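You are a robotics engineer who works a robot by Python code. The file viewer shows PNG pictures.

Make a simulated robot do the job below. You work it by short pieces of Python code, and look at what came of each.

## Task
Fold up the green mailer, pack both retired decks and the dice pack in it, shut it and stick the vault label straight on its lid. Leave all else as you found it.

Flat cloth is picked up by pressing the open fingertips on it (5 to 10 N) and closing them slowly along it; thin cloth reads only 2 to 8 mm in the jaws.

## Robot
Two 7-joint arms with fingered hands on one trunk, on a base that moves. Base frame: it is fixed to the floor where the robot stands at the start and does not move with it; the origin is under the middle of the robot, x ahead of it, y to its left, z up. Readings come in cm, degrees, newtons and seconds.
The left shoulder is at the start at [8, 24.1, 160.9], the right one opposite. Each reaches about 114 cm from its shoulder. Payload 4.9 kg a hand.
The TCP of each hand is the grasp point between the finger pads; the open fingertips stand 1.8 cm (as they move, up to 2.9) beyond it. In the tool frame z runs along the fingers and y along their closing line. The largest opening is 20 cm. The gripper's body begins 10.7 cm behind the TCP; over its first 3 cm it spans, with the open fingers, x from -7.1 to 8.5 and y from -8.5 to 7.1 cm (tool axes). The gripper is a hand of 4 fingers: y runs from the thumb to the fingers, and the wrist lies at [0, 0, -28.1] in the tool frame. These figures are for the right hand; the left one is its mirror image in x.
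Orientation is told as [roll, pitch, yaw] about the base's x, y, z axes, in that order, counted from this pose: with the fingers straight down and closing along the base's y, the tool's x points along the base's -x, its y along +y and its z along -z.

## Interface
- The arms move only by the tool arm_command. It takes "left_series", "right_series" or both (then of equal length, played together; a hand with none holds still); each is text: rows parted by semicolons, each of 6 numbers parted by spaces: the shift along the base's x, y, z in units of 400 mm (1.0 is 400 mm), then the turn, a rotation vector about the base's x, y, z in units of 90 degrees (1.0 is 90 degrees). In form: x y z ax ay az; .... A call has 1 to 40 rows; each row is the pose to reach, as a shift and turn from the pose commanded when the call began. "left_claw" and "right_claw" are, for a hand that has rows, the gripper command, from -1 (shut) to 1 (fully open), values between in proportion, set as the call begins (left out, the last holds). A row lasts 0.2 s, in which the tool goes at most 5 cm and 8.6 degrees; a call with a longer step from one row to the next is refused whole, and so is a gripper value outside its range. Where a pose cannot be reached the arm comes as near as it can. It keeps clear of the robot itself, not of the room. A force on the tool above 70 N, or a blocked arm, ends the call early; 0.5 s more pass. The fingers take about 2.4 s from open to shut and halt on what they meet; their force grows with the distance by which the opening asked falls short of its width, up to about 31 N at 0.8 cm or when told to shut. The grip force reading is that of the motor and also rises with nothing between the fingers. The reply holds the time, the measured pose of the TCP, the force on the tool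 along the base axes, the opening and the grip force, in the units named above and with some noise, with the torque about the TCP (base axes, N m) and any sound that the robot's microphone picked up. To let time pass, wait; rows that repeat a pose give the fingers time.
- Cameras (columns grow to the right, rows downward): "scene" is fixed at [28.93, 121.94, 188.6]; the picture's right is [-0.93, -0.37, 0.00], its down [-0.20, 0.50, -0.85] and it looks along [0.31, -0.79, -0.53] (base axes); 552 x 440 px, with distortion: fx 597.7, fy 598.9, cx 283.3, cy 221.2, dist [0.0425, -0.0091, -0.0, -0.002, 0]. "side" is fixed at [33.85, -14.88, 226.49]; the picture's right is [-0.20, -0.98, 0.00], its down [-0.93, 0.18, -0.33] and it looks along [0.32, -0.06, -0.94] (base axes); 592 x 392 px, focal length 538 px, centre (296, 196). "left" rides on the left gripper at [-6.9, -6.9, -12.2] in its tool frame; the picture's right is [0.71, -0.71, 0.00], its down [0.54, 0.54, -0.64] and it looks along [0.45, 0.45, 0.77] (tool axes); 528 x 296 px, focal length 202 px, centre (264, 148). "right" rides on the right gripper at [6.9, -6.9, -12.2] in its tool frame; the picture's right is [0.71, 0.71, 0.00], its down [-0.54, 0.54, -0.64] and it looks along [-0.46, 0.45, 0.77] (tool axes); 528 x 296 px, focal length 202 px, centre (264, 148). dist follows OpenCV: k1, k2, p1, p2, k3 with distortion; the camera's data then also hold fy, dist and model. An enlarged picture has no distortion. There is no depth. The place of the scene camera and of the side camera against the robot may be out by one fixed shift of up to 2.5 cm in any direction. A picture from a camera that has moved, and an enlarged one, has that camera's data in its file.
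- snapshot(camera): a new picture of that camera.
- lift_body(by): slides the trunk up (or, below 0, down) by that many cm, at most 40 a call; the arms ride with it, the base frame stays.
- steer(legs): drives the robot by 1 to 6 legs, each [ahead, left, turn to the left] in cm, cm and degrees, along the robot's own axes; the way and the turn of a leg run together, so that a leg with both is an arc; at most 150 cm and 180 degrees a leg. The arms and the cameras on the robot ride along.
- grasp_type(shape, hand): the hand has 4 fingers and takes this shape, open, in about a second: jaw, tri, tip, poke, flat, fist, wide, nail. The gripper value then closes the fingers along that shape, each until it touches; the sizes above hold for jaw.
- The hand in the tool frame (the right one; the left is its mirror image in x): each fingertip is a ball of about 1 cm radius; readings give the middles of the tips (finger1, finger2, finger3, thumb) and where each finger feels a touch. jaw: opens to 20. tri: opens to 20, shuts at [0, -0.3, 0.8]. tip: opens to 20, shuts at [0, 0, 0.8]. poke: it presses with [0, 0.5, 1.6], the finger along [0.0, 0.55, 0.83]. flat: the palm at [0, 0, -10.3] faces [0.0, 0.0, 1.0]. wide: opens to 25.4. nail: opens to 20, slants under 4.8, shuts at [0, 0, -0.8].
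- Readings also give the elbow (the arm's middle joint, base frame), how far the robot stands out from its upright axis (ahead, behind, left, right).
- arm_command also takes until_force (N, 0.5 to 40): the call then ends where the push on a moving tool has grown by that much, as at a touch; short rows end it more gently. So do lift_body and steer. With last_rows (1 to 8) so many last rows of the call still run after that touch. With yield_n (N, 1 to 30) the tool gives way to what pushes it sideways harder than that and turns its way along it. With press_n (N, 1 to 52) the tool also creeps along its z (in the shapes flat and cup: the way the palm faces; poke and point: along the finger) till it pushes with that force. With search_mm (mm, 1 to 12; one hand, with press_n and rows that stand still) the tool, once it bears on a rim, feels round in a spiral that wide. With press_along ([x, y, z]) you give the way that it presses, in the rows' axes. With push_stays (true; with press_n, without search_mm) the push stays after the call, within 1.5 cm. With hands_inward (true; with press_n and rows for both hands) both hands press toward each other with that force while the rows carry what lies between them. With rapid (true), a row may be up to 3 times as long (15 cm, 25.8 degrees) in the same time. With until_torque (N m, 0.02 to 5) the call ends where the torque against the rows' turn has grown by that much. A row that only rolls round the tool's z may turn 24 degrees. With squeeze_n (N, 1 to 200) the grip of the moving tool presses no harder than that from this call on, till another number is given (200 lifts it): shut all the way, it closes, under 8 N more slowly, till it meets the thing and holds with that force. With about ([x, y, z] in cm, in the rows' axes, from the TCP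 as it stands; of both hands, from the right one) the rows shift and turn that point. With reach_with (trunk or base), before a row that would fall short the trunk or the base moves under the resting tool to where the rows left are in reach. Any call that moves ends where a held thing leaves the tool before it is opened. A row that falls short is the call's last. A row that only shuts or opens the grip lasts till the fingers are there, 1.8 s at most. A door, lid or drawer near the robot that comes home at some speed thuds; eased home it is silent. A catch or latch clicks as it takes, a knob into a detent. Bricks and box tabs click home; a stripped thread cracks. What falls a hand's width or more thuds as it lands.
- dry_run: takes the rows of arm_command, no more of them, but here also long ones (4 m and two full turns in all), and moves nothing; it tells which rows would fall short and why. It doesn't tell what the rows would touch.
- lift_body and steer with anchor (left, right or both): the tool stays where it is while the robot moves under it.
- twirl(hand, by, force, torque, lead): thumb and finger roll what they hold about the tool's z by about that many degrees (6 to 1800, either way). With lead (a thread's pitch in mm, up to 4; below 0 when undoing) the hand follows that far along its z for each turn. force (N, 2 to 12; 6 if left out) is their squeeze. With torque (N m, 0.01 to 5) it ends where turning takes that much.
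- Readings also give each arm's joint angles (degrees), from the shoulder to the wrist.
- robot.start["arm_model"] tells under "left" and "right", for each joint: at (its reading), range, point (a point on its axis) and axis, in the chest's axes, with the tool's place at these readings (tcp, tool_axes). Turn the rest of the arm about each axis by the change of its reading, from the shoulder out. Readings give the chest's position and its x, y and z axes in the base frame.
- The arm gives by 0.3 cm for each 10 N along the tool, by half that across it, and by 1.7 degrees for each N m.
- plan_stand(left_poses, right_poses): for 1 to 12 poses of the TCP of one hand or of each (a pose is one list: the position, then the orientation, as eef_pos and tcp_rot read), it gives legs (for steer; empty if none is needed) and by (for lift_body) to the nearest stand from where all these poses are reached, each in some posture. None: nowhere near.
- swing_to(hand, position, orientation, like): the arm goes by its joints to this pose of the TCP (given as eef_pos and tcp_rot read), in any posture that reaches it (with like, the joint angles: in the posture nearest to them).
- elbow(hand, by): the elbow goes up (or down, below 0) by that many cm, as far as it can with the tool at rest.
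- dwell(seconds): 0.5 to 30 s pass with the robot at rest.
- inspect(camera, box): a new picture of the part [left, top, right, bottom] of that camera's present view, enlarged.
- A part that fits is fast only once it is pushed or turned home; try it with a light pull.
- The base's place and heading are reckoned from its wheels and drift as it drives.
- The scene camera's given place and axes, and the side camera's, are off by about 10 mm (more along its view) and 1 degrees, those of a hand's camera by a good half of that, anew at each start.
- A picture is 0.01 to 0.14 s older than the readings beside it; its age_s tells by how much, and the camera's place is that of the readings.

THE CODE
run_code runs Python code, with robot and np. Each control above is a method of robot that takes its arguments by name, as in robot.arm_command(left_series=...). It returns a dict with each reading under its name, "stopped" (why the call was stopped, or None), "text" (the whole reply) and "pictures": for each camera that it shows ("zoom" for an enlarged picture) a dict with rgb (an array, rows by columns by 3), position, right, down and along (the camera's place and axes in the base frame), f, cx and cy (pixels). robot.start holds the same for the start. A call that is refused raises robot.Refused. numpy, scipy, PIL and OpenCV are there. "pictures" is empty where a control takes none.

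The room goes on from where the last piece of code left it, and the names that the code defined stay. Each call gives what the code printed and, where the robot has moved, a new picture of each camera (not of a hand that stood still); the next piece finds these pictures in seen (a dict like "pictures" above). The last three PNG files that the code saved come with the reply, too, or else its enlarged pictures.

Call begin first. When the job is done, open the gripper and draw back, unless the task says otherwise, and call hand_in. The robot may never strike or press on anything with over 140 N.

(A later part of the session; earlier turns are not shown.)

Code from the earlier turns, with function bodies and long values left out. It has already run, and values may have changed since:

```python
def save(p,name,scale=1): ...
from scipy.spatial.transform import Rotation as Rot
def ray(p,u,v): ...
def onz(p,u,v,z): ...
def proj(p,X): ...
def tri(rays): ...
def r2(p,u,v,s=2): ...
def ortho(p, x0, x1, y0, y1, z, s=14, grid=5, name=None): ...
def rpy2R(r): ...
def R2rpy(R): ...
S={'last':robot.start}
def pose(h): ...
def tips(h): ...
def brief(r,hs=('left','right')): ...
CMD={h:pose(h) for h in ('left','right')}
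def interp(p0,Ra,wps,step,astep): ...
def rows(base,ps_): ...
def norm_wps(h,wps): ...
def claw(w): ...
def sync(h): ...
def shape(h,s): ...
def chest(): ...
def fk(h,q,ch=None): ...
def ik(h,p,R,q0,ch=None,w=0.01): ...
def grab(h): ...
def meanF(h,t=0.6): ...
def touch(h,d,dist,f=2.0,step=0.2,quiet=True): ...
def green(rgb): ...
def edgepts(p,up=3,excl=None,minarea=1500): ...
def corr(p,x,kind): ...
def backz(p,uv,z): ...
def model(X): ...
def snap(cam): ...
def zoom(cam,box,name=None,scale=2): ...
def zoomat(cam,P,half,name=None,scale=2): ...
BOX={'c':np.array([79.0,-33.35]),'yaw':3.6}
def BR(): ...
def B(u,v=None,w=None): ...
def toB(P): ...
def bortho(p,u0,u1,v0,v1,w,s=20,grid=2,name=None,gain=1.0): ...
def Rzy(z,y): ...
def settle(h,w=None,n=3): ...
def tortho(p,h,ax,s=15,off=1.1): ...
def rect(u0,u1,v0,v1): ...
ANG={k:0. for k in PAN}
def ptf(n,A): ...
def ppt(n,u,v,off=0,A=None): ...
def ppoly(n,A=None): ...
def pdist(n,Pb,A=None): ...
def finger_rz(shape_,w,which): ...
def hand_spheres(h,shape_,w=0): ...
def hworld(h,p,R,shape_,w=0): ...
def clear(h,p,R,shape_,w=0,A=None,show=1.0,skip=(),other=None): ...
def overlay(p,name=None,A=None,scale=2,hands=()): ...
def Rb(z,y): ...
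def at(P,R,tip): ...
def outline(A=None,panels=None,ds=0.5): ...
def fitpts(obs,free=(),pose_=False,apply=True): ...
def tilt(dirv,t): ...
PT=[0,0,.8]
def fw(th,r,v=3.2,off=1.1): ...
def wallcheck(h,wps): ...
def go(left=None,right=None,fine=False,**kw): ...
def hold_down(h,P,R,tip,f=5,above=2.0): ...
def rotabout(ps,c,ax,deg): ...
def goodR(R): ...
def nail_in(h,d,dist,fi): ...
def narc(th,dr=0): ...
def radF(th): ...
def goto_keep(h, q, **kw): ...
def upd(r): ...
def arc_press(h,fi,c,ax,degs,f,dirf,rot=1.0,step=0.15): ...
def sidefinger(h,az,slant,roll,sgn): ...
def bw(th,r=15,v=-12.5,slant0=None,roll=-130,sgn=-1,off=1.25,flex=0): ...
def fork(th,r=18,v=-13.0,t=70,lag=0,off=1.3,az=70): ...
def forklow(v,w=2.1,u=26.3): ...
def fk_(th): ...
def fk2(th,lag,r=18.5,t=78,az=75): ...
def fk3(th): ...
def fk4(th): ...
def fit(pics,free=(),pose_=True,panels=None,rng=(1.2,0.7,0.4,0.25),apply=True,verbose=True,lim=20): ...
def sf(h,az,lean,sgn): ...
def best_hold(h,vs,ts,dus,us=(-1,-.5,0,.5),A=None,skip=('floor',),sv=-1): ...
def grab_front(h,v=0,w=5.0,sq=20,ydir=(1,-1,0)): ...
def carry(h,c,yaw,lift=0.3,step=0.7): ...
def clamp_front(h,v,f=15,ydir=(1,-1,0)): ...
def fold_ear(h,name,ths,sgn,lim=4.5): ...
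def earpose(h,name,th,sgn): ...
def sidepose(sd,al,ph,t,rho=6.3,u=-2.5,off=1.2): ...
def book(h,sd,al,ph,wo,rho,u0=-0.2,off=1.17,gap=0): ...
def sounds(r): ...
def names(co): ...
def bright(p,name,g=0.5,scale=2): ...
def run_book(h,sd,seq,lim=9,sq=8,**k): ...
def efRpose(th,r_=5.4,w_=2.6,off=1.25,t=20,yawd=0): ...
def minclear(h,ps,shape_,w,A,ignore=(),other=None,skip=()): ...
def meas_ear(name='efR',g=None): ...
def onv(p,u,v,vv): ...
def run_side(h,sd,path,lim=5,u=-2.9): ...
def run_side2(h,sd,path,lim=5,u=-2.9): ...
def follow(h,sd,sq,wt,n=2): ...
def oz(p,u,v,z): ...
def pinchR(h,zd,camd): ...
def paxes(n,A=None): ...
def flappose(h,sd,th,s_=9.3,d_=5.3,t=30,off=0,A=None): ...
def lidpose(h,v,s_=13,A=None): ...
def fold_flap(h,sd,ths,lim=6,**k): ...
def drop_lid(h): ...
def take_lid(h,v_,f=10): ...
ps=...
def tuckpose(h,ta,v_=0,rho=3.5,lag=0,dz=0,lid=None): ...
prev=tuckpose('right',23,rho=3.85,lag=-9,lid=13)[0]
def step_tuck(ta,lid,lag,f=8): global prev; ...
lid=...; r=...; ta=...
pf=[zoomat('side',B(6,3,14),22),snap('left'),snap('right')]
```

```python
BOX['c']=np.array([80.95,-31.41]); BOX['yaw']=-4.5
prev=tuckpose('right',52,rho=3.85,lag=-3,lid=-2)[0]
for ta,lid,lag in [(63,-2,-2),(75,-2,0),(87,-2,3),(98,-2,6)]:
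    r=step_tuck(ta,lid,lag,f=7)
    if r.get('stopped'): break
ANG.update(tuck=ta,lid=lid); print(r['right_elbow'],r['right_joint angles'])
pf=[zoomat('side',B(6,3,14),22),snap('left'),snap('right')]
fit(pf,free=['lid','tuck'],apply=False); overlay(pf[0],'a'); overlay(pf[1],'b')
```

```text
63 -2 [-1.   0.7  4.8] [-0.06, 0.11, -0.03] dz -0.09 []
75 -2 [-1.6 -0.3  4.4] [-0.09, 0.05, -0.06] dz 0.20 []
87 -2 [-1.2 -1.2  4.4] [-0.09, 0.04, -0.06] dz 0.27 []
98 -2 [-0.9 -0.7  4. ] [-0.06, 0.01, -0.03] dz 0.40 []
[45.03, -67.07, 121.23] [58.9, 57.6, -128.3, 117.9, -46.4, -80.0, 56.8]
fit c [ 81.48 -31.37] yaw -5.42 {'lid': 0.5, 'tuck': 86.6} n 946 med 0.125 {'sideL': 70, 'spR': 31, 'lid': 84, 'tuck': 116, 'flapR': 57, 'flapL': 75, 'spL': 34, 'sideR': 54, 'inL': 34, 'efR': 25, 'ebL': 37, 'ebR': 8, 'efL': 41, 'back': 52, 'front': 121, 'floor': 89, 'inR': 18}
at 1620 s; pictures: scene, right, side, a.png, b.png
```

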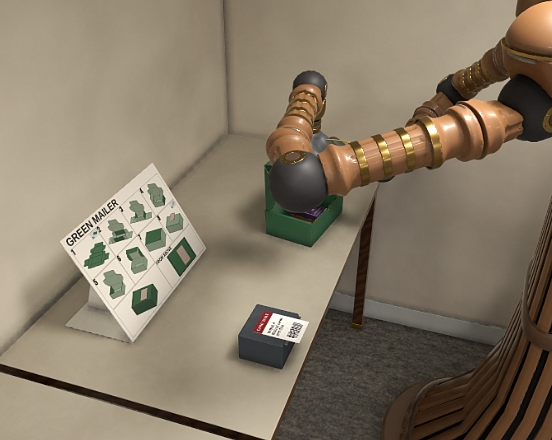

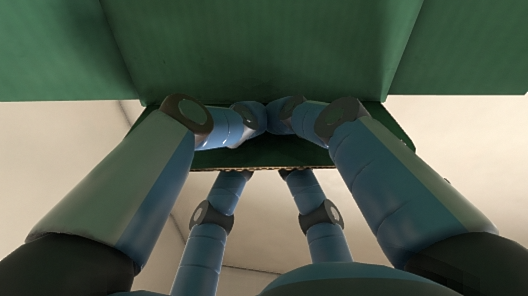

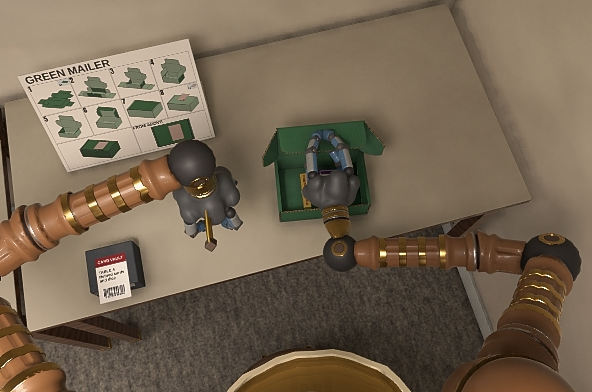

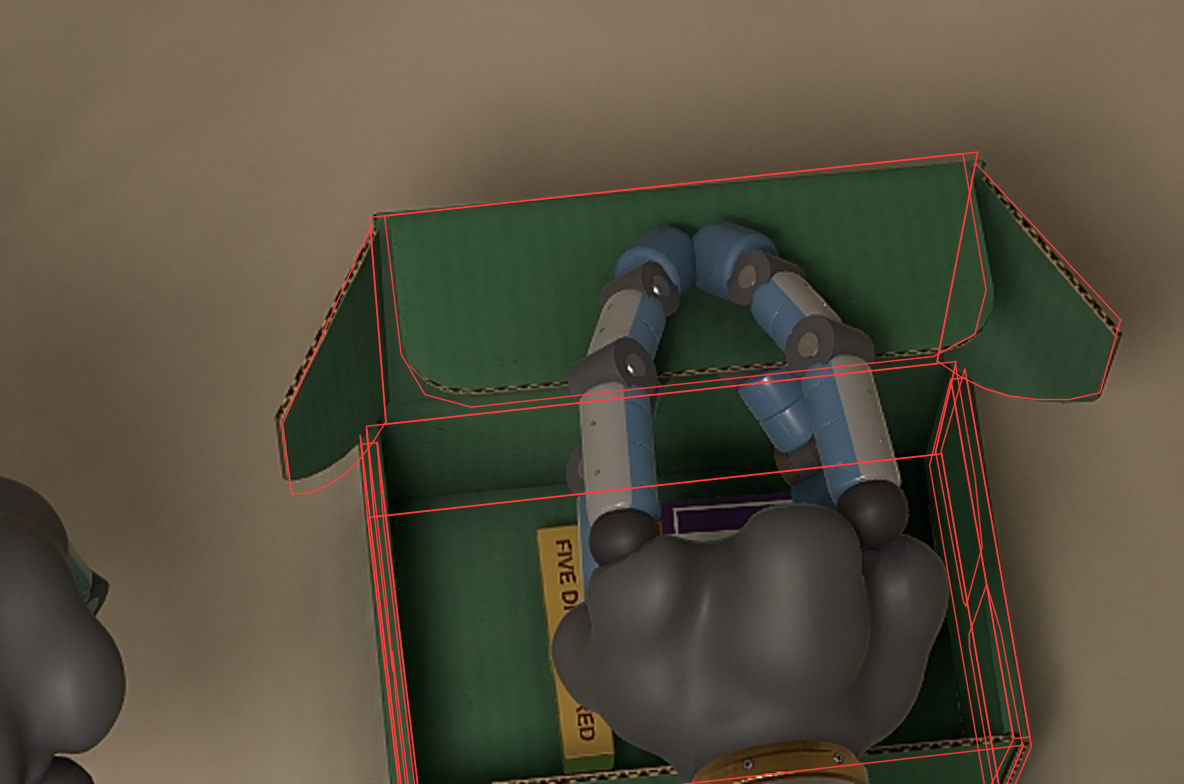

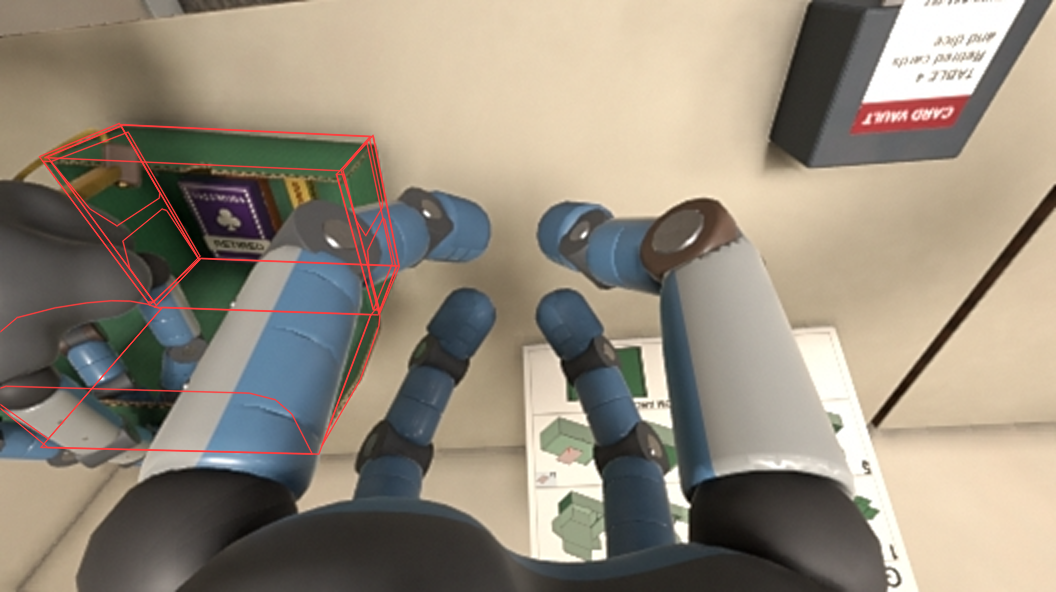

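```python
BOX['c']=np.array([81.45,-31.37]); BOX['yaw']=-5.2
sync('right'); cur=tuckpose('right',88,rho=3.85,lag=0,lid=0)[0]; off=CMD['right'][0]-cur[0]; print(off)
for ta in (78,68,60):
    ps,A=tuckpose('right',ta,rho=3.85,lag=0,lid=0)
    r=go(right=[(ps[0]+off*(ta-60)/28,ps[1])],step=0.4,astep=2.5,quiet=True,hold=1,until_force=10); print(ta,(BR().T@r['right_ft_force']).round(1),r['right_torque'])
r=go(right=[(None,None)],rw=4,hold=4,quiet=True); settle('right',4); sync('right')
ps=CMD['right']; r=go(right=[(ps[0]-ps[1][:,2]*8,ps[1])],step=1.5,quiet=True,until_force=3); assert not r.get('stopped')
r=go(right=[(B(-10,-24,28),tilt([1,1,0],0))],quiet=True); print(r['right_elbow'])
ANG.update(tuck=60,lid=2)
pf=[zoomat('scene',B(3,0,14),22),zoomat('side',B(3,0,14),22),snap('left'),snap('right')]
fit(pf,free=['back','lid','tuck','flapL','flapR']); overlay(pf[1],'a'); overlay(pf[3],'b')
```

```text
[ 0.1   0.12 -0.21]
78 [-0.1 -1.4  3.6] [-0.05, -0.03, 0.01]
68 [0.2 0.1 1. ] [0.03, 0.01, -0.01]
60 [ 1.2 -0.5  0.2] [0.0, 0.05, 0.0]
[36.19, -80.0, 138.73]
fit c [ 81.63 -31.25] yaw -5.52 {'back': 84.2, 'lid': 2.9, 'tuck': 55.4, 'flapL': 58.1, 'flapR': 52.6} n 1884 med 0.107 {'sideL': 145, 'inR': 68, 'spR': 63, 'lid': 114, 'tuck': 128, 'flapR': 84, 'flapL': 134, 'spL': 69, 'sideR': 142, 'efR': 65, 'ebL': 54, 'ebR': 28, 'efL': 65, 'back': 63, 'front': 381, 'floor': 210, 'inL': 71}
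at 1634 s; pictures: scene, right, side, a.png, b.png
```

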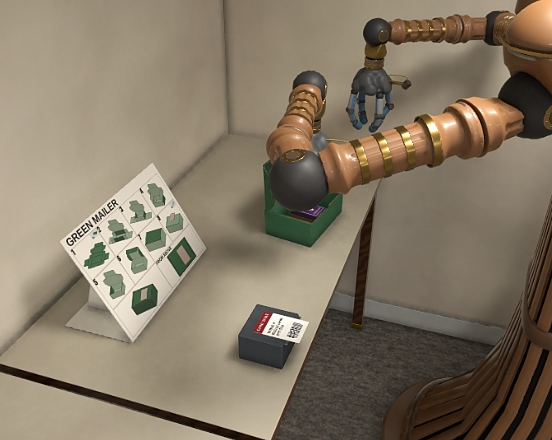

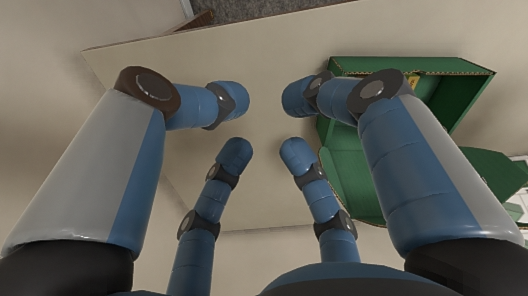

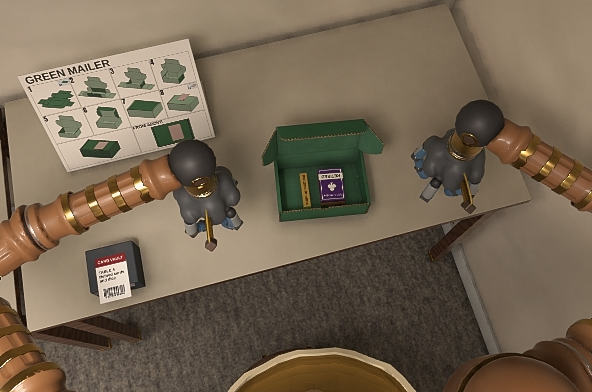

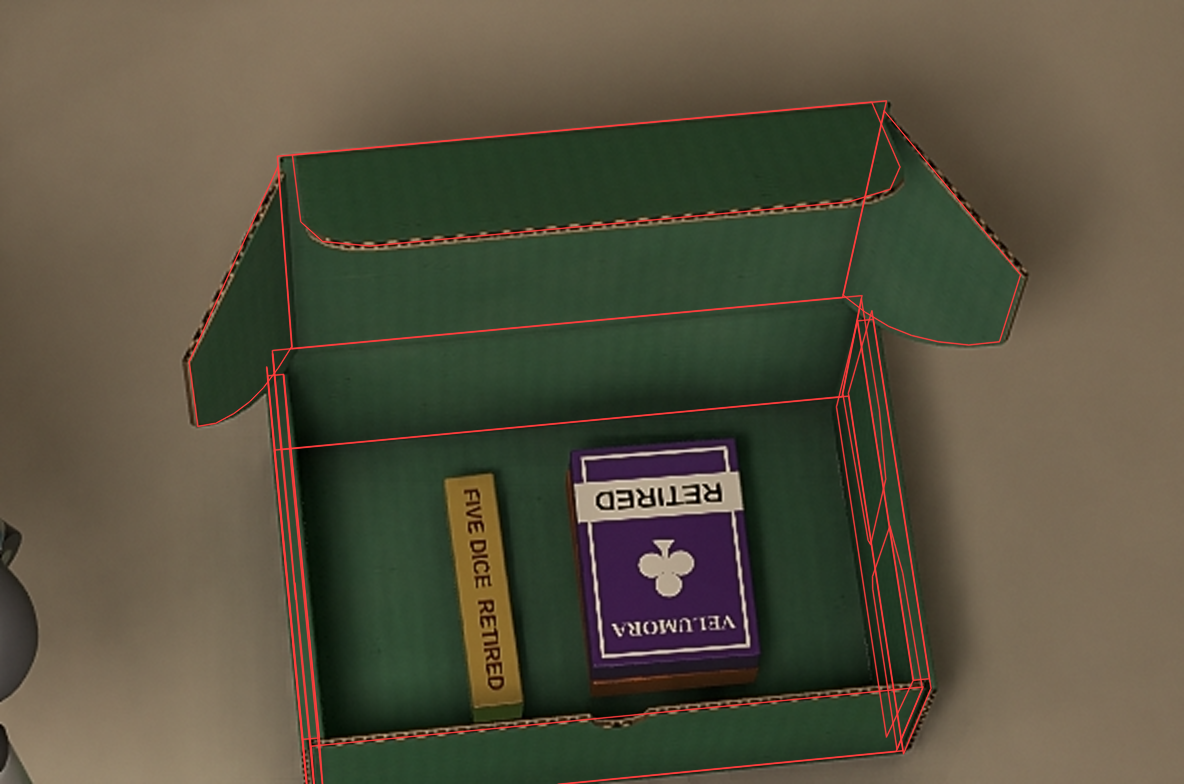

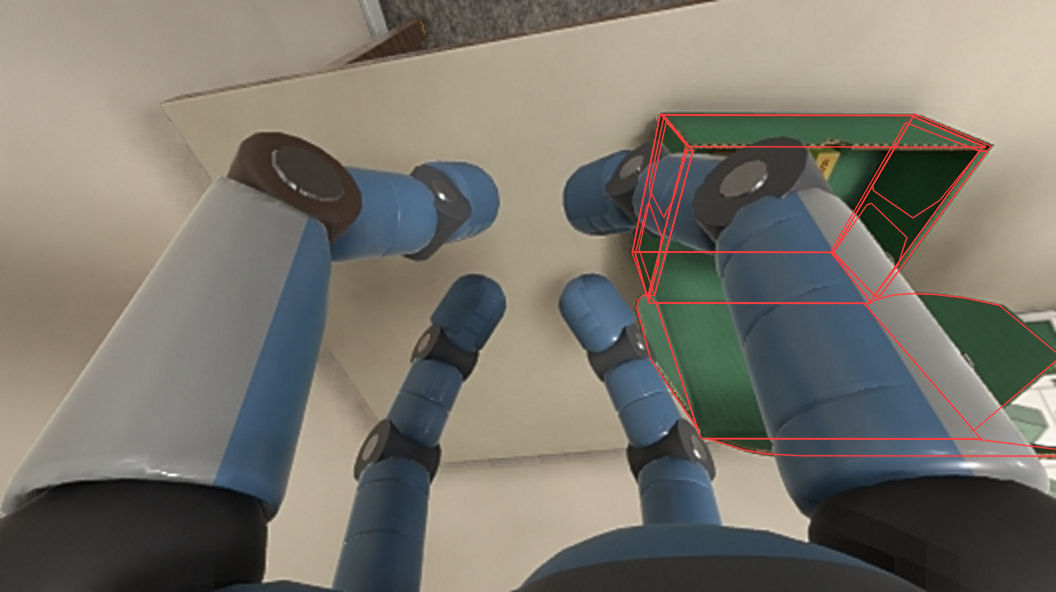

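```python
def squeezepose(h,th,lid,back=None,s_=10.3,d_=4.0,t=45,off=1.2):
    sd='L' if h=='left' else 'R'; sg=1 if sd=='L' else -1
    A={'flapL':th,'flapR':th,'lid':lid}
    if back is not None: A['back']=back
    return at(B(ppt('flap'+sd,15.9+s_,sg*(10.83+d_),-off,A)),tilt([0,-sg,0],t),PT),A
for t in (40,50):
  for h in ('left','right'):
    q=S['last'][h+'_joint angles']
    for th,lid,back in [(45,3,84),(55,3,84),(75,3,84),(97,3,85),(97,20,88),(97,40,89),(97,52,89)]:
        ps,A=squeezepose(h,th,lid,back,t=t); q,e,el=ik(h,*ps,q)
        if th==45: A['flapL']=58;A['flapR']=53
        o='left' if h=='right' else 'right'
        print(t,h,th,lid,round(e,2),q.round(0),el.round(0),[c for c in clear(h,*ps,'poke',0,A,show=0.8,other=(o,*squeezepose(o,th,lid,back,t=t)[0],'poke',0)) if not(c[1].startswith('flap') and c[2]=='f3.tip')])
```

```text
40 left 45 3 0.04 [ 30.  58. -78.  77.  90. -70. -58.] [ 59.  26. 125.] [(0.7, 'tuck', 'f1.2')]
40 left 55 3 0.0 [ 31.  58. -79.  78.  89. -69. -57.] [ 59.  27. 125.] [(0.2, 'tuck', 'f1.1')]
40 left 75 3 0.0 [ 31.  58. -79.  80.  88. -69. -55.] [ 59.  27. 124.] [(-1.0, 'tuck', 'f1.1')]
40 left 97 3 0.0 [ 30.  57. -80.  82.  87. -68. -53.] [ 59.  26. 124.] [(-1.3, 'tuck', 'f1.1')]
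40 left 97 20 0.0 [ 35.  55. -83.  88.  84. -67. -51.] [ 56.  28. 122.] [(-1.2, 'tuck', 'f1.2')]
40 left 97 40 0.0 [ 38.  52. -87.  91.  81. -66. -51.] [ 54.  29. 120.] [(-1.2, 'tuck', 'f1.2'), (-1.1, 'lid', 'f1.2'), (-0.6, 'flapL', 'f1.2')]
40 left 97 52 0.0 [ 39.  50. -88.  91.  80. -65. -52.] [ 53.  29. 119.] [(-0.7, 'flapL', 'f1.2'), (-0.7, 'lid', 'f1.2'), (-0.2, 'tuck', 'f1.2')]
40 right 45 3 0.04 [ 63.  58. -80.  80.  95. -81. -74.] [ 44. -70. 125.] [(0.7, 'tuck', 'f1.2')]
40 right 55 3 0.0 [ 64.  58. -80.  81.  95. -81. -73.] [ 44. -70. 125.] [(0.2, 'tuck', 'f1.1')]
40 right 75 3 0.0 [ 65.  57. -81.  84.  94. -80. -72.] [ 43. -70. 124.] [(-1.0, 'tuck', 'f1.1')]
40 right 97 3 0.0 [ 66.  57. -82.  86.  93. -80. -70.] [ 43. -70. 124.] [(-1.3, 'tuck', 'f1.1')]
40 right 97 20 0.0 [ 71.  54. -85.  92.  91. -79. -69.] [ 39. -71. 122.] [(-1.2, 'tuck', 'f1.2')]
40 right 97 40 0.0 [ 75.  51. -89.  94.  89. -78. -70.] [ 36. -70. 120.] [(-1.2, 'tuck', 'f1.2'), (-1.1, 'lid', 'f1.2'), (-0.6, 'flapR', 'f1.2')]
40 right 97 52 0.0 [ 77.  50. -91.  94.  87. -77. -71.] [ 36. -70. 119.] [(-0.7, 'flapR', 'f1.2'), (-0.7, 'lid', 'f1.2'), (-0.2, 'tuck', 'f1.2')]
50 left 45 3 0.05 [ 31.  53. -73.  74.  94. -70. -67.] [ 57.  26. 122.] []
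50 left 55 3 0.0 [ 32.  52. -73.  75.  94. -69. -66.] [ 56.  26. 121.] []
50 left 75 3 0.0 [ 32.  52. -74.  78.  93. -69. -64.] [ 56.  26. 121.] [(0.4, 'tuck', 'f1.1')]
50 left 97 3 0.0 [ 32.  51. -75.  79.  92. -68. -62.] [ 56.  26. 120.] [(-1.1, 'tuck', 'f1.1')]
50 left 97 20 0.0 [ 37.  48. -78.  86.  89. -67. -60.] [ 53.  28. 118.] [(-0.9, 'tuck', 'f1.2')]
50 left 97 40 0.0 [ 41.  44. -82.  88.  86. -66. -61.] [ 50.  28. 116.] [(-0.8, 'lid', 'f1.2'), (-0.6, 'tuck', 'f1.2'), (-0.2, 'flapL', 'f1.2')]
50 left 97 52 0.0 [ 42.  43. -83.  88.  85. -65. -63.] [ 49.  28. 115.] [(-0.3, 'flapL', 'f1.2'), (-0.3, 'lid', 'f1.2'), (0.0, 'tuck', 'f1.2')]
50 right 45 3 0.04 [ 63.  54. -75.  74. 101. -83. -82.] [ 44. -69. 122.] []
50 right 55 3 0.0 [ 64.  53. -75.  75. 100. -83. -81.] [ 43. -69. 122.] []
50 right 75 3 0.0 [ 65.  52. -76.  78.  99. -83. -79.] [ 42. -69. 121.] [(0.4, 'tuck', 'f1.1')]
50 right 97 3 0.0 [ 66.  52. -77.  81.  99. -82. -77.] [ 42. -69. 121.] [(-1.1, 'tuck', 'f1.1')]
50 right 97 20 0.0 [ 72.  48. -81.  87.  96. -82. -76.] [ 38. -69. 119.] [(-0.9, 'tuck', 'f1.2')]
50 right 97 40 0.0 [ 76.  45. -84.  89.  94. -81. -78.] [ 35. -68. 117.] [(-0.8, 'lid', 'f1.2'), (-0.6, 'tuck', 'f1.2'), (-0.2, 'flapR', 'f1.2')]
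50 right 97 52 0.0 [ 78.  44. -85.  88.  93. -81. -80.] [ 34. -67. 116.] [(-0.3, 'flapR', 'f1.2'), (-0.3, 'lid', 'f1.2'), (0.0, 'tuck', 'f1.2')]
at 1634 s; pictures: none, as the robot has not moved
```

```python
for t in (62,70):
  for h in ('left','right'):
    q=S['last'][h+'_joint angles']
    for th,lid,back in [(45,3,84),(75,3,84),(97,3,85),(97,20,88),(97,40,89),(97,52,89)]:
        ps,A=squeezepose(h,th,lid,back,t=t); q,e,el=ik(h,*ps,q)
        if th==45: A['flapL']=58;A['flapR']=53
        P,r_,_=hworld(h,*ps,'poke')
        print(t,h,th,lid,round(e,2),q.round(0),el.round(0),'ymin %.0f'%(P[:,1]-r_).min(),[c for c in clear(h,*ps,'poke',0,A,show=0.8) if not(c[1].startswith('flap') and c[2]=='f3.tip')])
```

```text
62 left 45 3 0.06 [ 31.  47. -66.  69. 101. -71. -78.] [ 55.  25. 118.] ymin -19 []
62 left 75 3 0.0 [ 32.  45. -67.  73. 100. -70. -75.] [ 54.  25. 117.] ymin -20 []
62 left 97 3 0.0 [ 32.  44. -68.  75.  98. -69. -74.] [ 53.  24. 117.] ymin -21 [(0.4, 'tuck', 'f1.2')]
62 left 97 20 0.0 [ 37.  40. -71.  81.  95. -69. -72.] [ 50.  25. 114.] ymin -21 [(0.4, 'tuck', 'f1.2')]
62 left 97 40 0.0 [ 41.  36. -74.  83.  93. -69. -74.] [ 47.  25. 112.] ymin -21 [(0.0, 'lid', 'f1.2'), (0.5, 'flapL', 'f1.2'), (0.5, 'tuck', 'f1.2')]
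62 left 97 52 0.0 [ 42.  35. -75.  82.  92. -69. -76.] [ 46.  25. 111.] ymin -21 [(0.4, 'lid', 'f1.2'), (0.5, 'flapL', 'f1.2')]
62 right 45 3 0.05 [ 61.  50. -69.  66. 107. -87. -90.] [ 44. -67. 120.] ymin -77 []
62 right 75 3 0.0 [ 64.  48. -70.  71. 106. -86. -87.] [ 42. -66. 119.] ymin -75 []
62 right 97 3 0.0 [ 65.  46. -71.  74. 105. -85. -85.] [ 41. -66. 118.] ymin -73 [(0.4, 'tuck', 'f1.2')]
62 right 97 20 0.0 [ 71.  43. -74.  79. 103. -86. -85.] [ 38. -66. 116.] ymin -73 [(0.4, 'tuck', 'f1.2')]
62 right 97 40 0.0 [ 75.  39. -77.  81. 100. -86. -87.] [ 35. -65. 114.] ymin -73 [(0.0, 'lid', 'f1.2'), (0.5, 'flapR', 'f1.2'), (0.5, 'tuck', 'f1.2')]
62 right 97 52 0.0 [ 76.  38. -78.  80.  99. -86. -89.] [ 34. -64. 113.] ymin -73 [(0.4, 'lid', 'f1.2'), (0.5, 'flapR', 'f1.2')]
70 left 45 3 0.06 [ 29.  44. -61.  64. 106. -74. -85.] [ 54.  23. 117.] ymin -19 []
70 left 75 3 0.0 [ 30.  42. -62.  68. 105. -72. -83.] [ 52.  23. 116.] ymin -20 []
70 left 97 3 0.0 [ 31.  41. -63.  70. 104. -71. -81.] [ 52.  23. 115.] ymin -21 []
70 left 97 20 0.01 [ 36.  36. -66.  76. 100. -71. -80.] [ 48.  24. 112.] ymin -21 []
70 left 97 40 0.0 [ 40.  32. -68.  78.  98. -72. -82.] [ 45.  23. 111.] ymin -21 []
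70 left 97 52 0.0 [ 40.  30. -69.  77.  97. -72. -84.] [ 44.  23. 110.] ymin -21 []
70 right 45 3 0.06 [ 59.  48. -65.  59. 112. -91. -95.] [ 45. -65. 119.] ymin -78 []
70 right 75 3 0.0 [ 61.  45. -66.  64. 111. -90. -92.] [ 43. -65. 118.] ymin -77 []
70 right 97 3 0.0 [ 63.  44. -67.  68. 110. -88. -91.] [ 42. -64. 117.] ymin -75 []
70 right 97 20 0.0 [ 69.  40. -70.  74. 107. -89. -90.] [ 38. -64. 114.] ymin -75 []
70 right 97 40 0.0 [ 73.  36. -72.  75. 105. -90. -92.] [ 35. -63. 113.] ymin -74 []
70 right 97 52 0.0 [ 74.  35. -73.  73. 104. -90. -94.] [ 35. -62. 112.] ymin -74 []
at 1634 s; pictures: none, as the robot has not moved
```

```python
TT=68
shape('left','poke'); shape('right','poke')
def both(th,lid,back,out=0,dz=0,**k):
    W={}
    for h,sg in (('left',1),('right',-1)):
        ps,A=squeezepose(h,th,lid,back,t=TT,**k); W[h]=[(ps[0]+BR()@[0,sg*out,dz],ps[1])]
    return W
r=go(**both(50,2.9,84.2,out=7,dz=5),quiet=True); print(sounds(r),r['left_elbow'],r['right_elbow'])
r=go(**both(50,2.9,84.2,out=1),step=1.2,until_force=3,quiet=True,fine=True); assert not r.get('stopped')
print(toB(tips('left'))[3],toB(tips('right'))[3])
def rep(tag,r): print(tag,(BR().T@r['left_ft_force']).round(1),(BR().T@r['right_ft_force']).round(1),[bool(r.get(h+'_touch') and r[h+'_touch'][3]) for h in('left','right')],sounds(r))
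for th in (55,65,75,85,96):
    r=go(**both(th,2.9,84.5),step=0.3,until_force=7,quiet=True,hold=1); rep(th,r)
    if r.get('stopped'): break
ANG.update(flapL=th,flapR=th)
pf=[zoomat('scene',B(3,0,14),22),zoomat('side',B(3,0,14),18)]
fit(pf,free=['back','lid','tuck','flapL','flapR'],apply=False); overlay(pf[1],'a',hands=['left','right'])
```

```text
[] [53.35, 30.29, 120.1] [43.02, -70.52, 122.94]
[ 6.79 15.29 18.68] [  6.68 -15.23  18.66]
55 [ 0.7  0.8 -0.3] [0.8 0.1 0.3] [False, True] []
65 [ 0.6  0.9 -0.7] [ 0.2 -0.6 -0.2] [True, True] []
75 [-0.3  1.4 -0.4] [-0.1 -1.3  0.4] [True, True] []
85 [-0.1  1.2 -0.5] [ 0.4 -2.2 -0.6] [True, True] []
96 [ 1.1  3.  -1.5] [-0.1 -2.8 -0.7] [True, True] []
fit c [ 81.39 -31.18] yaw -5.11 {'back': 85.1, 'lid': 5.3, 'tuck': 53.4, 'flapL': 97.5, 'flapR': 91.0} n 806 med 0.078 {'inR': 35, 'sideL': 36, 'spR': 53, 'lid': 90, 'tuck': 175, 'flapR': 54, 'flapL': 36, 'spL': 36, 'sideR': 72, 'efR': 19, 'ebR': 10, 'ebL': 28, 'efL': 17, 'back': 18, 'front': 75, 'floor': 49, 'inL': 3}
at 1653 s; pictures: scene, right, left, side, a.png
```

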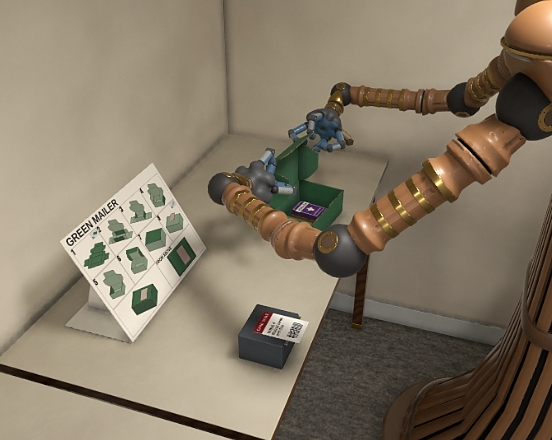

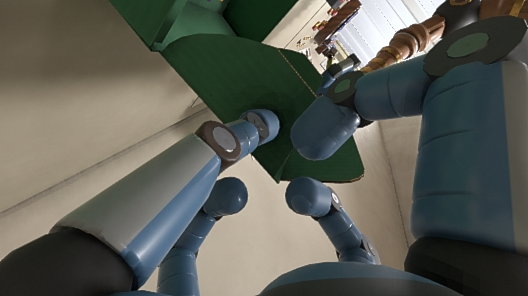

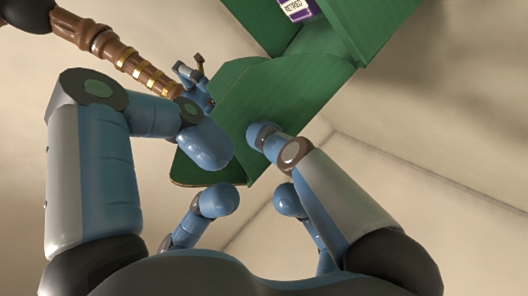

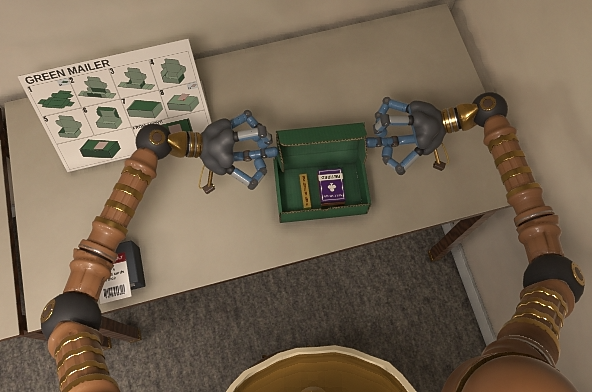

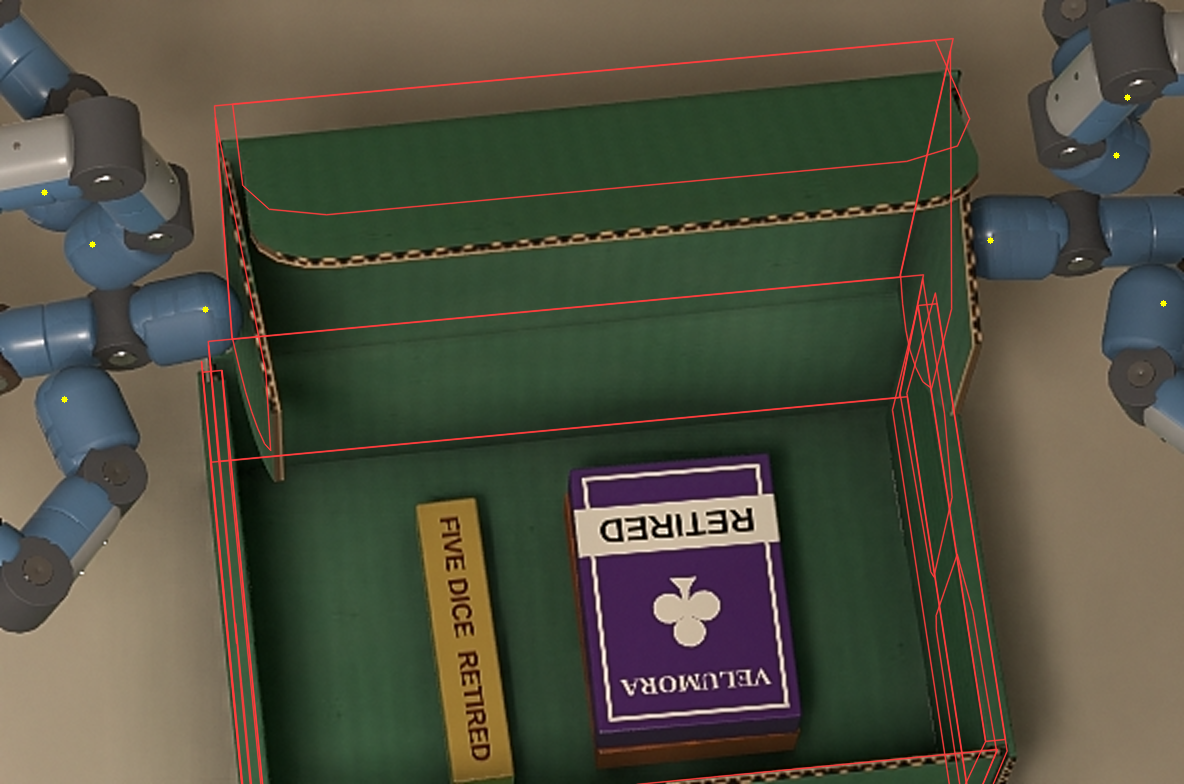

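```python
fit(pf,free=['back','lid','tuck','flapL','flapR'])
r=go(right=[CMD['right'][0]+BR()@[0,0.3,0]],quiet=True,hold=2); rep('in',r)
Rl_,tl_=ptf('lid',ANG)
ATT={h:Rl_.T@(toB(CMD[h][0]+CMD[h][1]@PT)-tl_) for h in ('left','right')}; RH={h:CMD[h][1] for h in ATT}; print(ATT)
def dragto(lid,back,dz=0):
    R_,t_=ptf('lid',{**ANG,'lid':lid,'back':back})
    return {h:[at(B(R_@ATT[h]+t_)+[0,0,dz],RH[h],PT)] for h in ATT}
for lid,back in [(10,86),(16,87),(23,88),(30,88.5)]:
    r=go(**dragto(lid,back,-0.1),step=0.3,until_force=7,quiet=True,hold=1); rep(lid,r)
    if r.get('stopped'): break
ANG.update(lid=lid,back=back,flapR=95)
pf=[zoomat('scene',B(3,0,14),18),zoomat('side',B(3,0,14),18)]
fit(pf,free=['back','lid','tuck','flapL','flapR'],apply=False); overlay(pf[1],'a',hands=['left','right']); overlay(pf[0],'b')
```

```text
fit c [ 81.39 -31.18] yaw -5.11 {'back': 85.1, 'lid': 5.3, 'tuck': 53.4, 'flapL': 97.5, 'flapR': 91.0} n 806 med 0.078 {'inR': 35, 'sideL': 36, 'spR': 53, 'lid': 90, 'tuck': 175, 'flapR': 54, 'flapL': 36, 'spL': 36, 'sideR': 72, 'efR': 19, 'ebR': 10, 'ebL': 28, 'efL': 17, 'back': 18, 'front': 75, 'floor': 49, 'inL': 3}
in [ 0.   2.9 -1.5] [ 1.2 -2.6  0.1] [True, True] []
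{'left': array([26.53, 11.53,  3.27]), 'right': array([ 26.42, -11.5 ,   3.34])}
10 [-0.5  2.1  1.4] [-0.1 -1.2  0.1] [True, True] []
16 [0.7 1.3 0.4] [ 0.1 -0.7 -0.8] [True, True] []
23 [0.7 1.  0.1] [ 0.2 -1.3  0. ] [True, True] []
30 [-0.   0.3  0.2] [ 0.6 -0.6 -0.5] [True, True] []
fit c [ 81.27 -31.17] yaw -4.84 {'back': 78.8, 'lid': 44.2, 'tuck': 40.5, 'flapL': 97.9, 'flapR': 89.2} n 604 med 0.111 {'sideL': 35, 'inR': 33, 'spR': 49, 'lid': 59, 'tuck': 27, 'flapR': 24, 'flapL': 8, 'spL': 36, 'sideR': 66, 'efR': 19, 'ebL': 20, 'ebR': 7, 'efL': 20, 'back': 53, 'front': 74, 'floor': 49, 'inL': 25}
at 1661 s; pictures: scene, right, left, side, a.png, b.png
```

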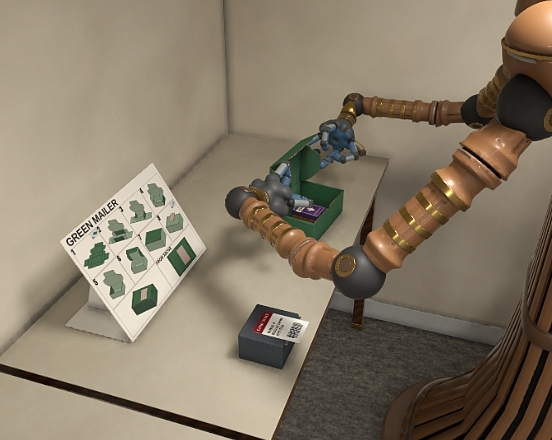

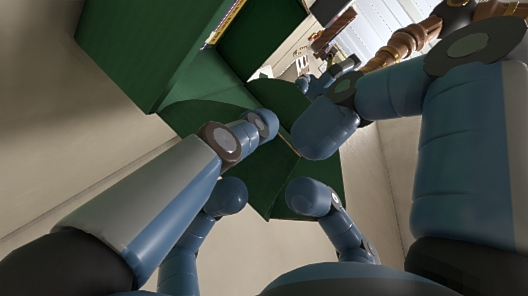

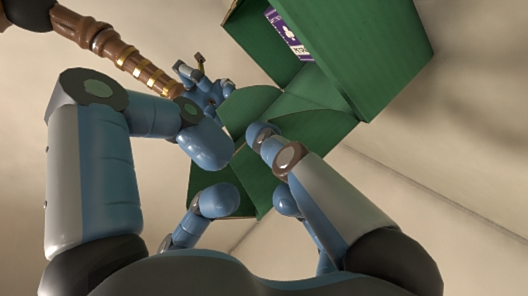

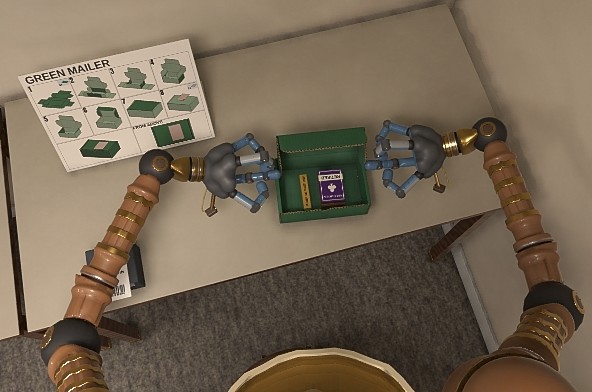

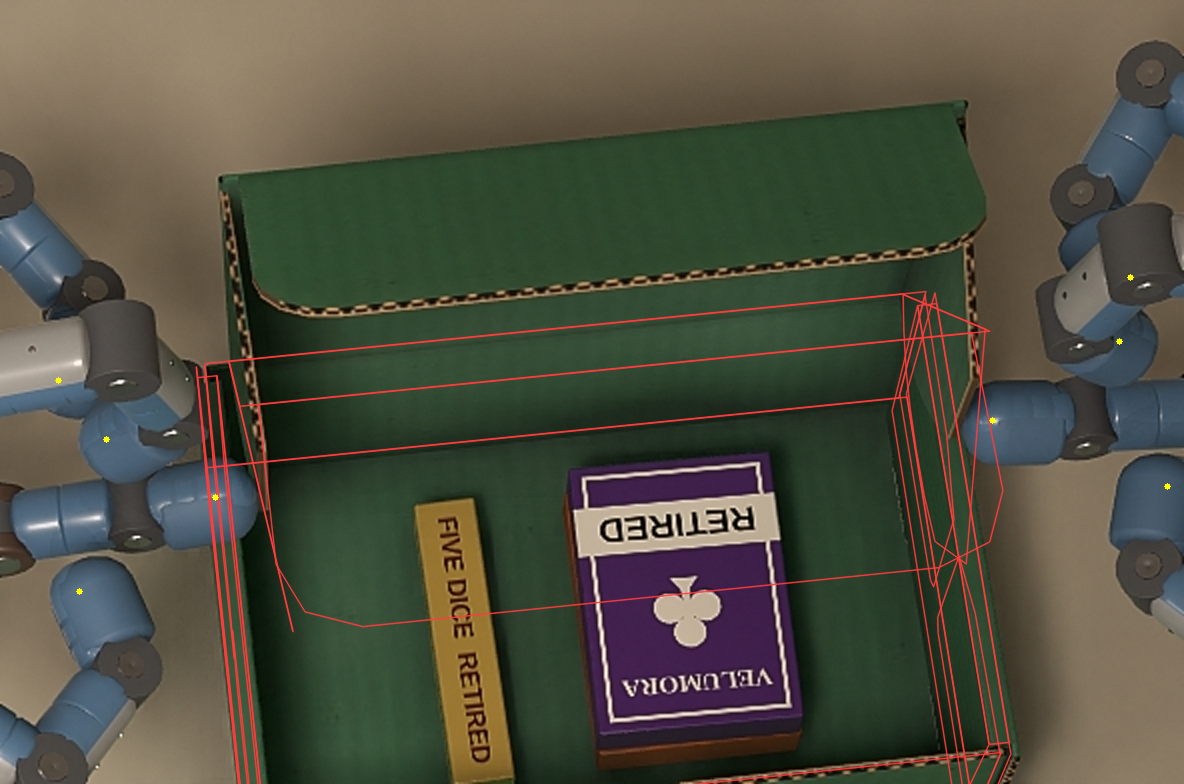

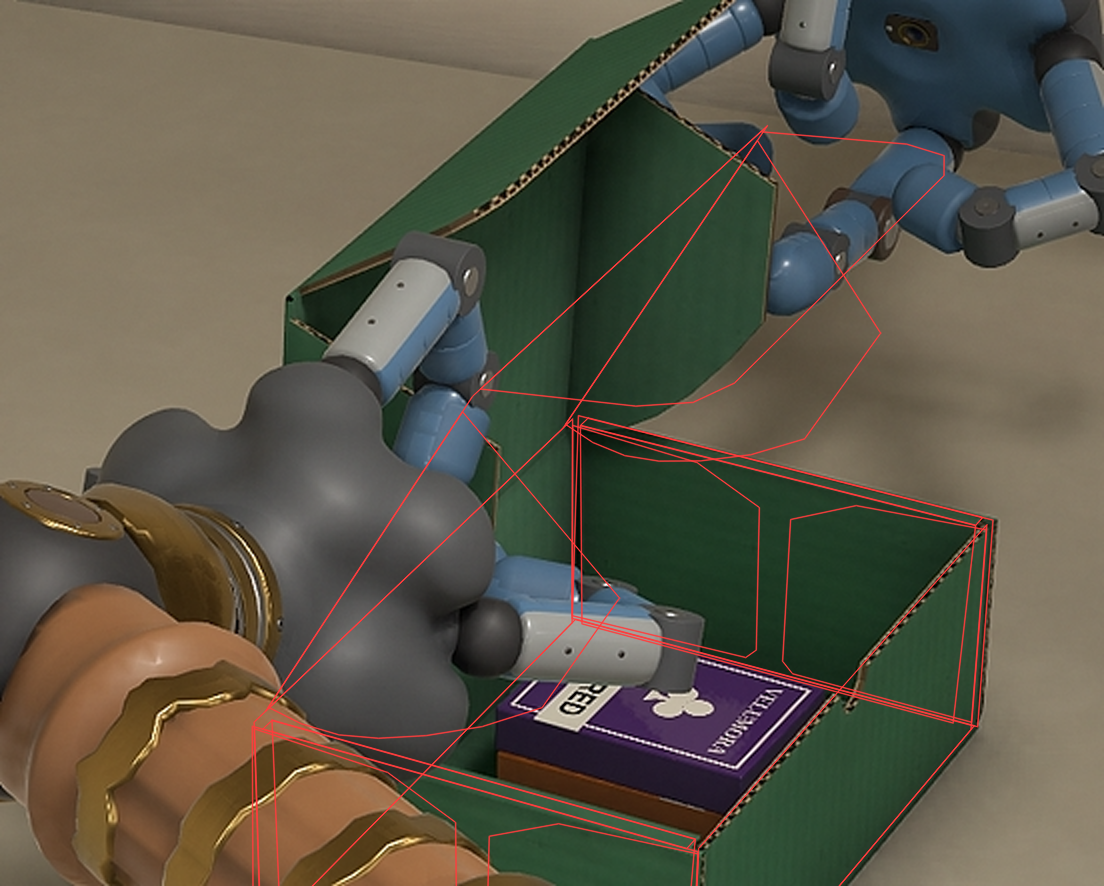

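```python
ANG.update(back=85.1,lid=5.3)
for lid,back in [(20,87.5),(12,86)]:
    r=go(**dragto(lid,back),step=0.5,until_force=7,quiet=True); rep(lid,r)
r=go(**{h:[CMD[h][0]+BR()@[0.3,sg*3.5,0]] for h,sg in (('left',1),('right',-1))},step=0.4,quiet=True); rep('out',r)
r=go(**{h:[CMD[h][0]+BR()@[0,sg*5,2]] for h,sg in (('left',1),('right',-1))},quiet=True)
ANG.update(back=85,lid=3,flapL=66,flapR=63,tuck=54)
pf=[zoomat('scene',B(3,0,14),20),zoomat('side',B(3,0,14),20),snap('left'),snap('right')]
fit(pf,free=['back','lid','tuck','flapL','flapR']); overlay(pf[1],'a')
def flappinch(h,th,lid,back,s_=9.2,d_=5.0,t=48):
    sd='L' if h=='left' else 'R'; sg=1 if sd=='L' else -1; A={'flapL':th,'flapR':th,'lid':lid,'back':back}; M=paxes('flap'+sd,A); es,ed=M[:,0],sg*M[:,1]
    z=-(es*np.cos(np.radians(t))+ed*np.sin(np.radians(t)))
    return at(B(ppt('flap'+sd,15.9+s_,sg*(10.83+d_),0,A)),pinchR(h,z,-M[:,2]),PT),A
for t in (40,48):
    q=[40,60,-90,105,50,-70,-90]
    for th,lid,back in [(66,3,85),(95,3,85),(95,20,87),(95,35,88),(95,48,88)]:
        ps,A=flappinch('left',th,lid,back,t=t); q,e,el=ik('left',*ps,q)
        print(t,th,lid,round(e,2),q.round(0),el.round(0),[c for c in clear('left',*ps,'jaw',1.0,A,show=1.0,other=('right',*squeezepose('right',th,lid,back,t=TT)[0],'poke',0)) if not(c[1]=='flapL' and 'tip' in c[2])])
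```

```text
20 [-0.2  0.6  0. ] [-0.1 -0.7 -0.4] [True, True] []
12 [0.5 1.3 0.6] [-0.2 -1.1  0.1] [True, True] []
out [ 0.1  0.4 -0.2] [-0.4 -0.6 -0.2] [False, False] []
fit c [ 81.25 -31.18] yaw -4.65 {'back': 87.1, 'lid': -1.6, 'tuck': 53.7, 'flapL': 71.3, 'flapR': 72.0} n 1508 med 0.112 {'sideL': 89, 'inR': 65, 'spR': 86, 'lid': 166, 'tuck': 217, 'flapR': 142, 'flapL': 116, 'spL': 65, 'sideR': 127, 'efR': 35, 'ebL': 56, 'ebR': 27, 'efL': 24, 'back': 69, 'front': 120, 'floor': 54, 'inL': 50}
40 66 3 0.01 [ 36.  57. -96. 110.  29. -69. -85.] [ 56.  29. 122.] []
40 95 3 0.01 [ 20.  52. -89. 105.  15. -93. -58.] [ 58.  19. 120.] [(0.2, 'tuck', 'f2.0')]
40 95 20 0.01 [  25.   49. -106.  109.  -10.  -90.  -45.] [ 55.  21. 117.] [(0.2, 'tuck', 'f2.0')]
40 95 35 0.01 [  25.   47. -118.  104.  -31.  -91.  -32.] [ 54.  20. 116.] [(0.2, 'tuck', 'f2.0')]
40 95 48 0.01 [  21.   45. -123.   94.  -45.  -94.  -21.] [ 53.  18. 114.] [(-1.0, 'front', 'f1.1'), (-0.6, 'sideL', 'f0.2'), (-0.6, 'spL', 'f0.2'), (-0.1, 'efL', 'f0.1'), (-0.1, 'inL', 'f0.2'), (0.2, 'tuck', 'f2.0'), (0.5, 'front', 'f0.1')]
48 66 3 0.01 [ 41.  52. -99. 112.  18. -64. -85.] [ 53.  30. 119.] []
48 95 3 0.01 [ 22.  46. -90. 107.   2. -91. -60.] [ 55.  19. 116.] []
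48 95 20 0.01 [  27.   44. -108.  108.  -24.  -88.  -46.] [ 52.  21. 114.] []
48 95 35 0.01 [  26.   42. -118.  100.  -44.  -89.  -31.] [ 51.  20. 113.] []
48 95 48 0.01 [  21.   40. -122.   87.  -57.  -93.  -20.] [ 50.  17. 112.] [(-1.1, 'front', 'f1.0'), (-0.8, 'sideL', 'f0.2'), (-0.8, 'spL', 'f0.2'), (-0.3, 'efL', 'f0.2'), (-0.3, 'inL', 'f0.2'), (0.7, 'front', 'f0.1')]
at 1667 s; pictures: scene, right, left, side, a.png
```

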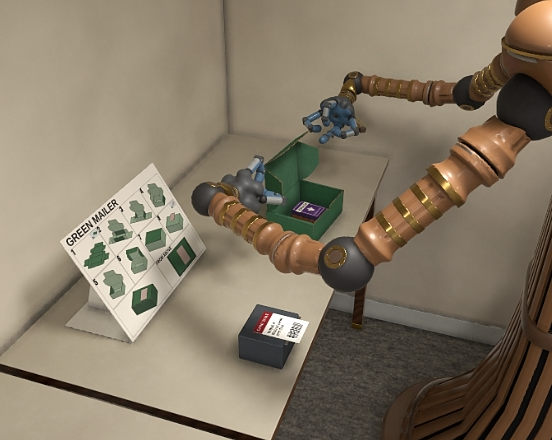

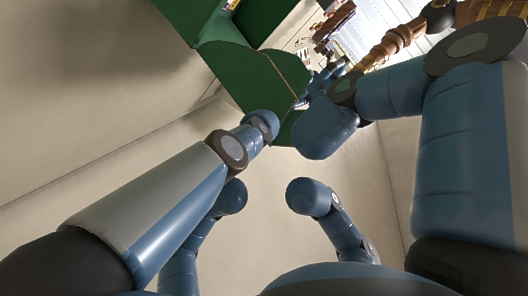

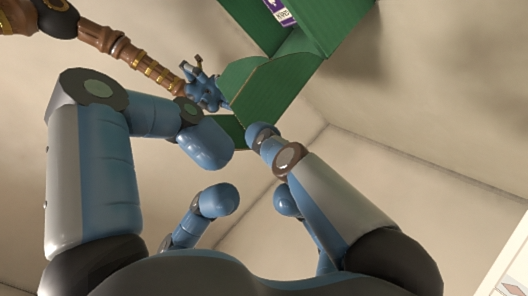

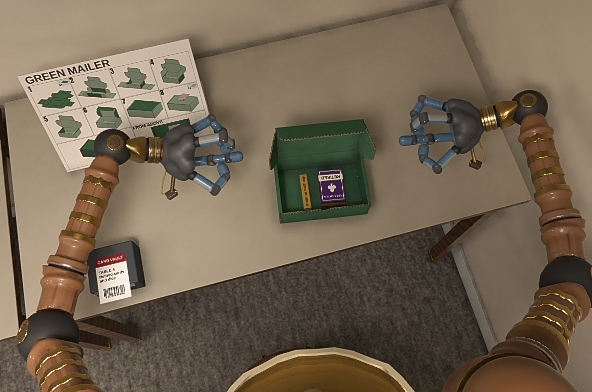

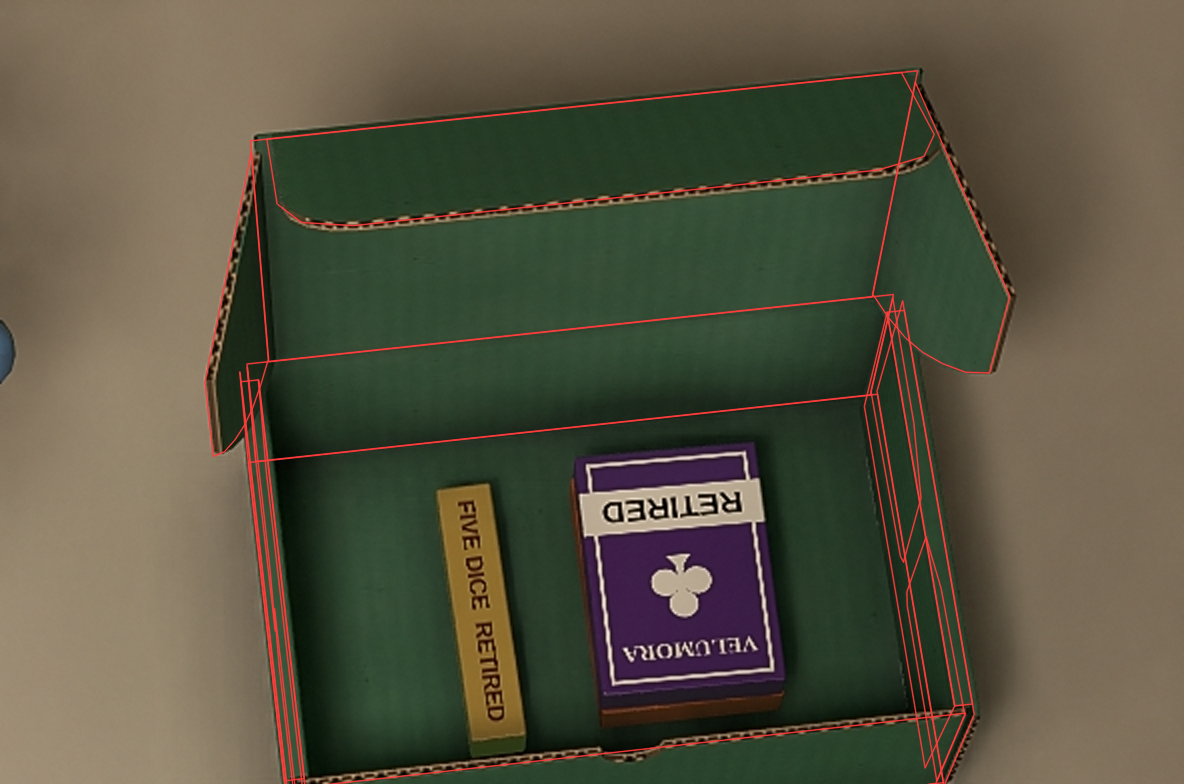

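```python
L0,B0=ANG['lid'],ANG['back']
KP=dict(s_=9.9,d_=4.6,t=46)
for lid in (30,38,42):
    ps,A=flappinch('left',95,lid,88,**KP); print(lid,[c for c in clear('left',*ps,'jaw',1.0,A,show=1.0) if not(c[1]=='flapL' and 'tip' in c[2])],[c for c in clear('left',*ps,'jaw',3.2,A,show=1.0) if not(c[1]=='flapL' and 'tip' in c[2])])
ps,A=flappinch('left',71.5,L0,B0,**KP); qa=(ps[0]-ps[1][:,2]*7,ps[1]); print(R2rpy(ps[1]),clear('left',*ps,'jaw',3.5,show=1))
r=go(left=[(B(-4,25,28),tilt([0,-1,0],35))],quiet=True); shape('left','jaw'); settle('left',3.5)
r=go(left=[qa],quiet=True,fine=True); print(r['left_elbow'],r['left_joint angles'],sounds(r))
r=go(left=[ps],step=1.0,until_force=3,quiet=True,fine=True); assert not r.get('stopped')
p=snap('left'); overlay(p,'a',hands=['left'])
```

```text
30 [(0.4, 'tuck', 'f2.0')] [(-0.2, 'tuck', 'f2.0')]
38 [(0.4, 'tuck', 'f2.0')] [(-0.2, 'tuck', 'f2.0'), (0.4, 'front', 'f1.1')]
42 [(0.2, 'front', 'f1.1'), (0.4, 'tuck', 'f2.0'), (0.6, 'sideL', 'f0.1'), (0.6, 'spL', 'f0.1'), (1.0, 'front', 'f0.1')] [(-0.5, 'front', 'f1.1'), (-0.2, 'tuck', 'f2.0'), (0.6, 'sideL', 'f0.2'), (0.6, 'spL', 'f0.2')]
[-31.17  29.19 104.15] [(0.7, 'flapL', 'f0.tip'), (0.7, 'flapL', 'f1.tip'), (0.7, 'flapL', 'f2.tip'), (0.7, 'flapL', 'f3.tip'), (0.7, 'tuck', 'f2.0')]
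[61.38, 31.63, 135.27] [35.3, 75.4, -106.7, 122.5, 27.9, -69.9, -57.5] []
at 1684 s; pictures: scene, left, side, a.png
```

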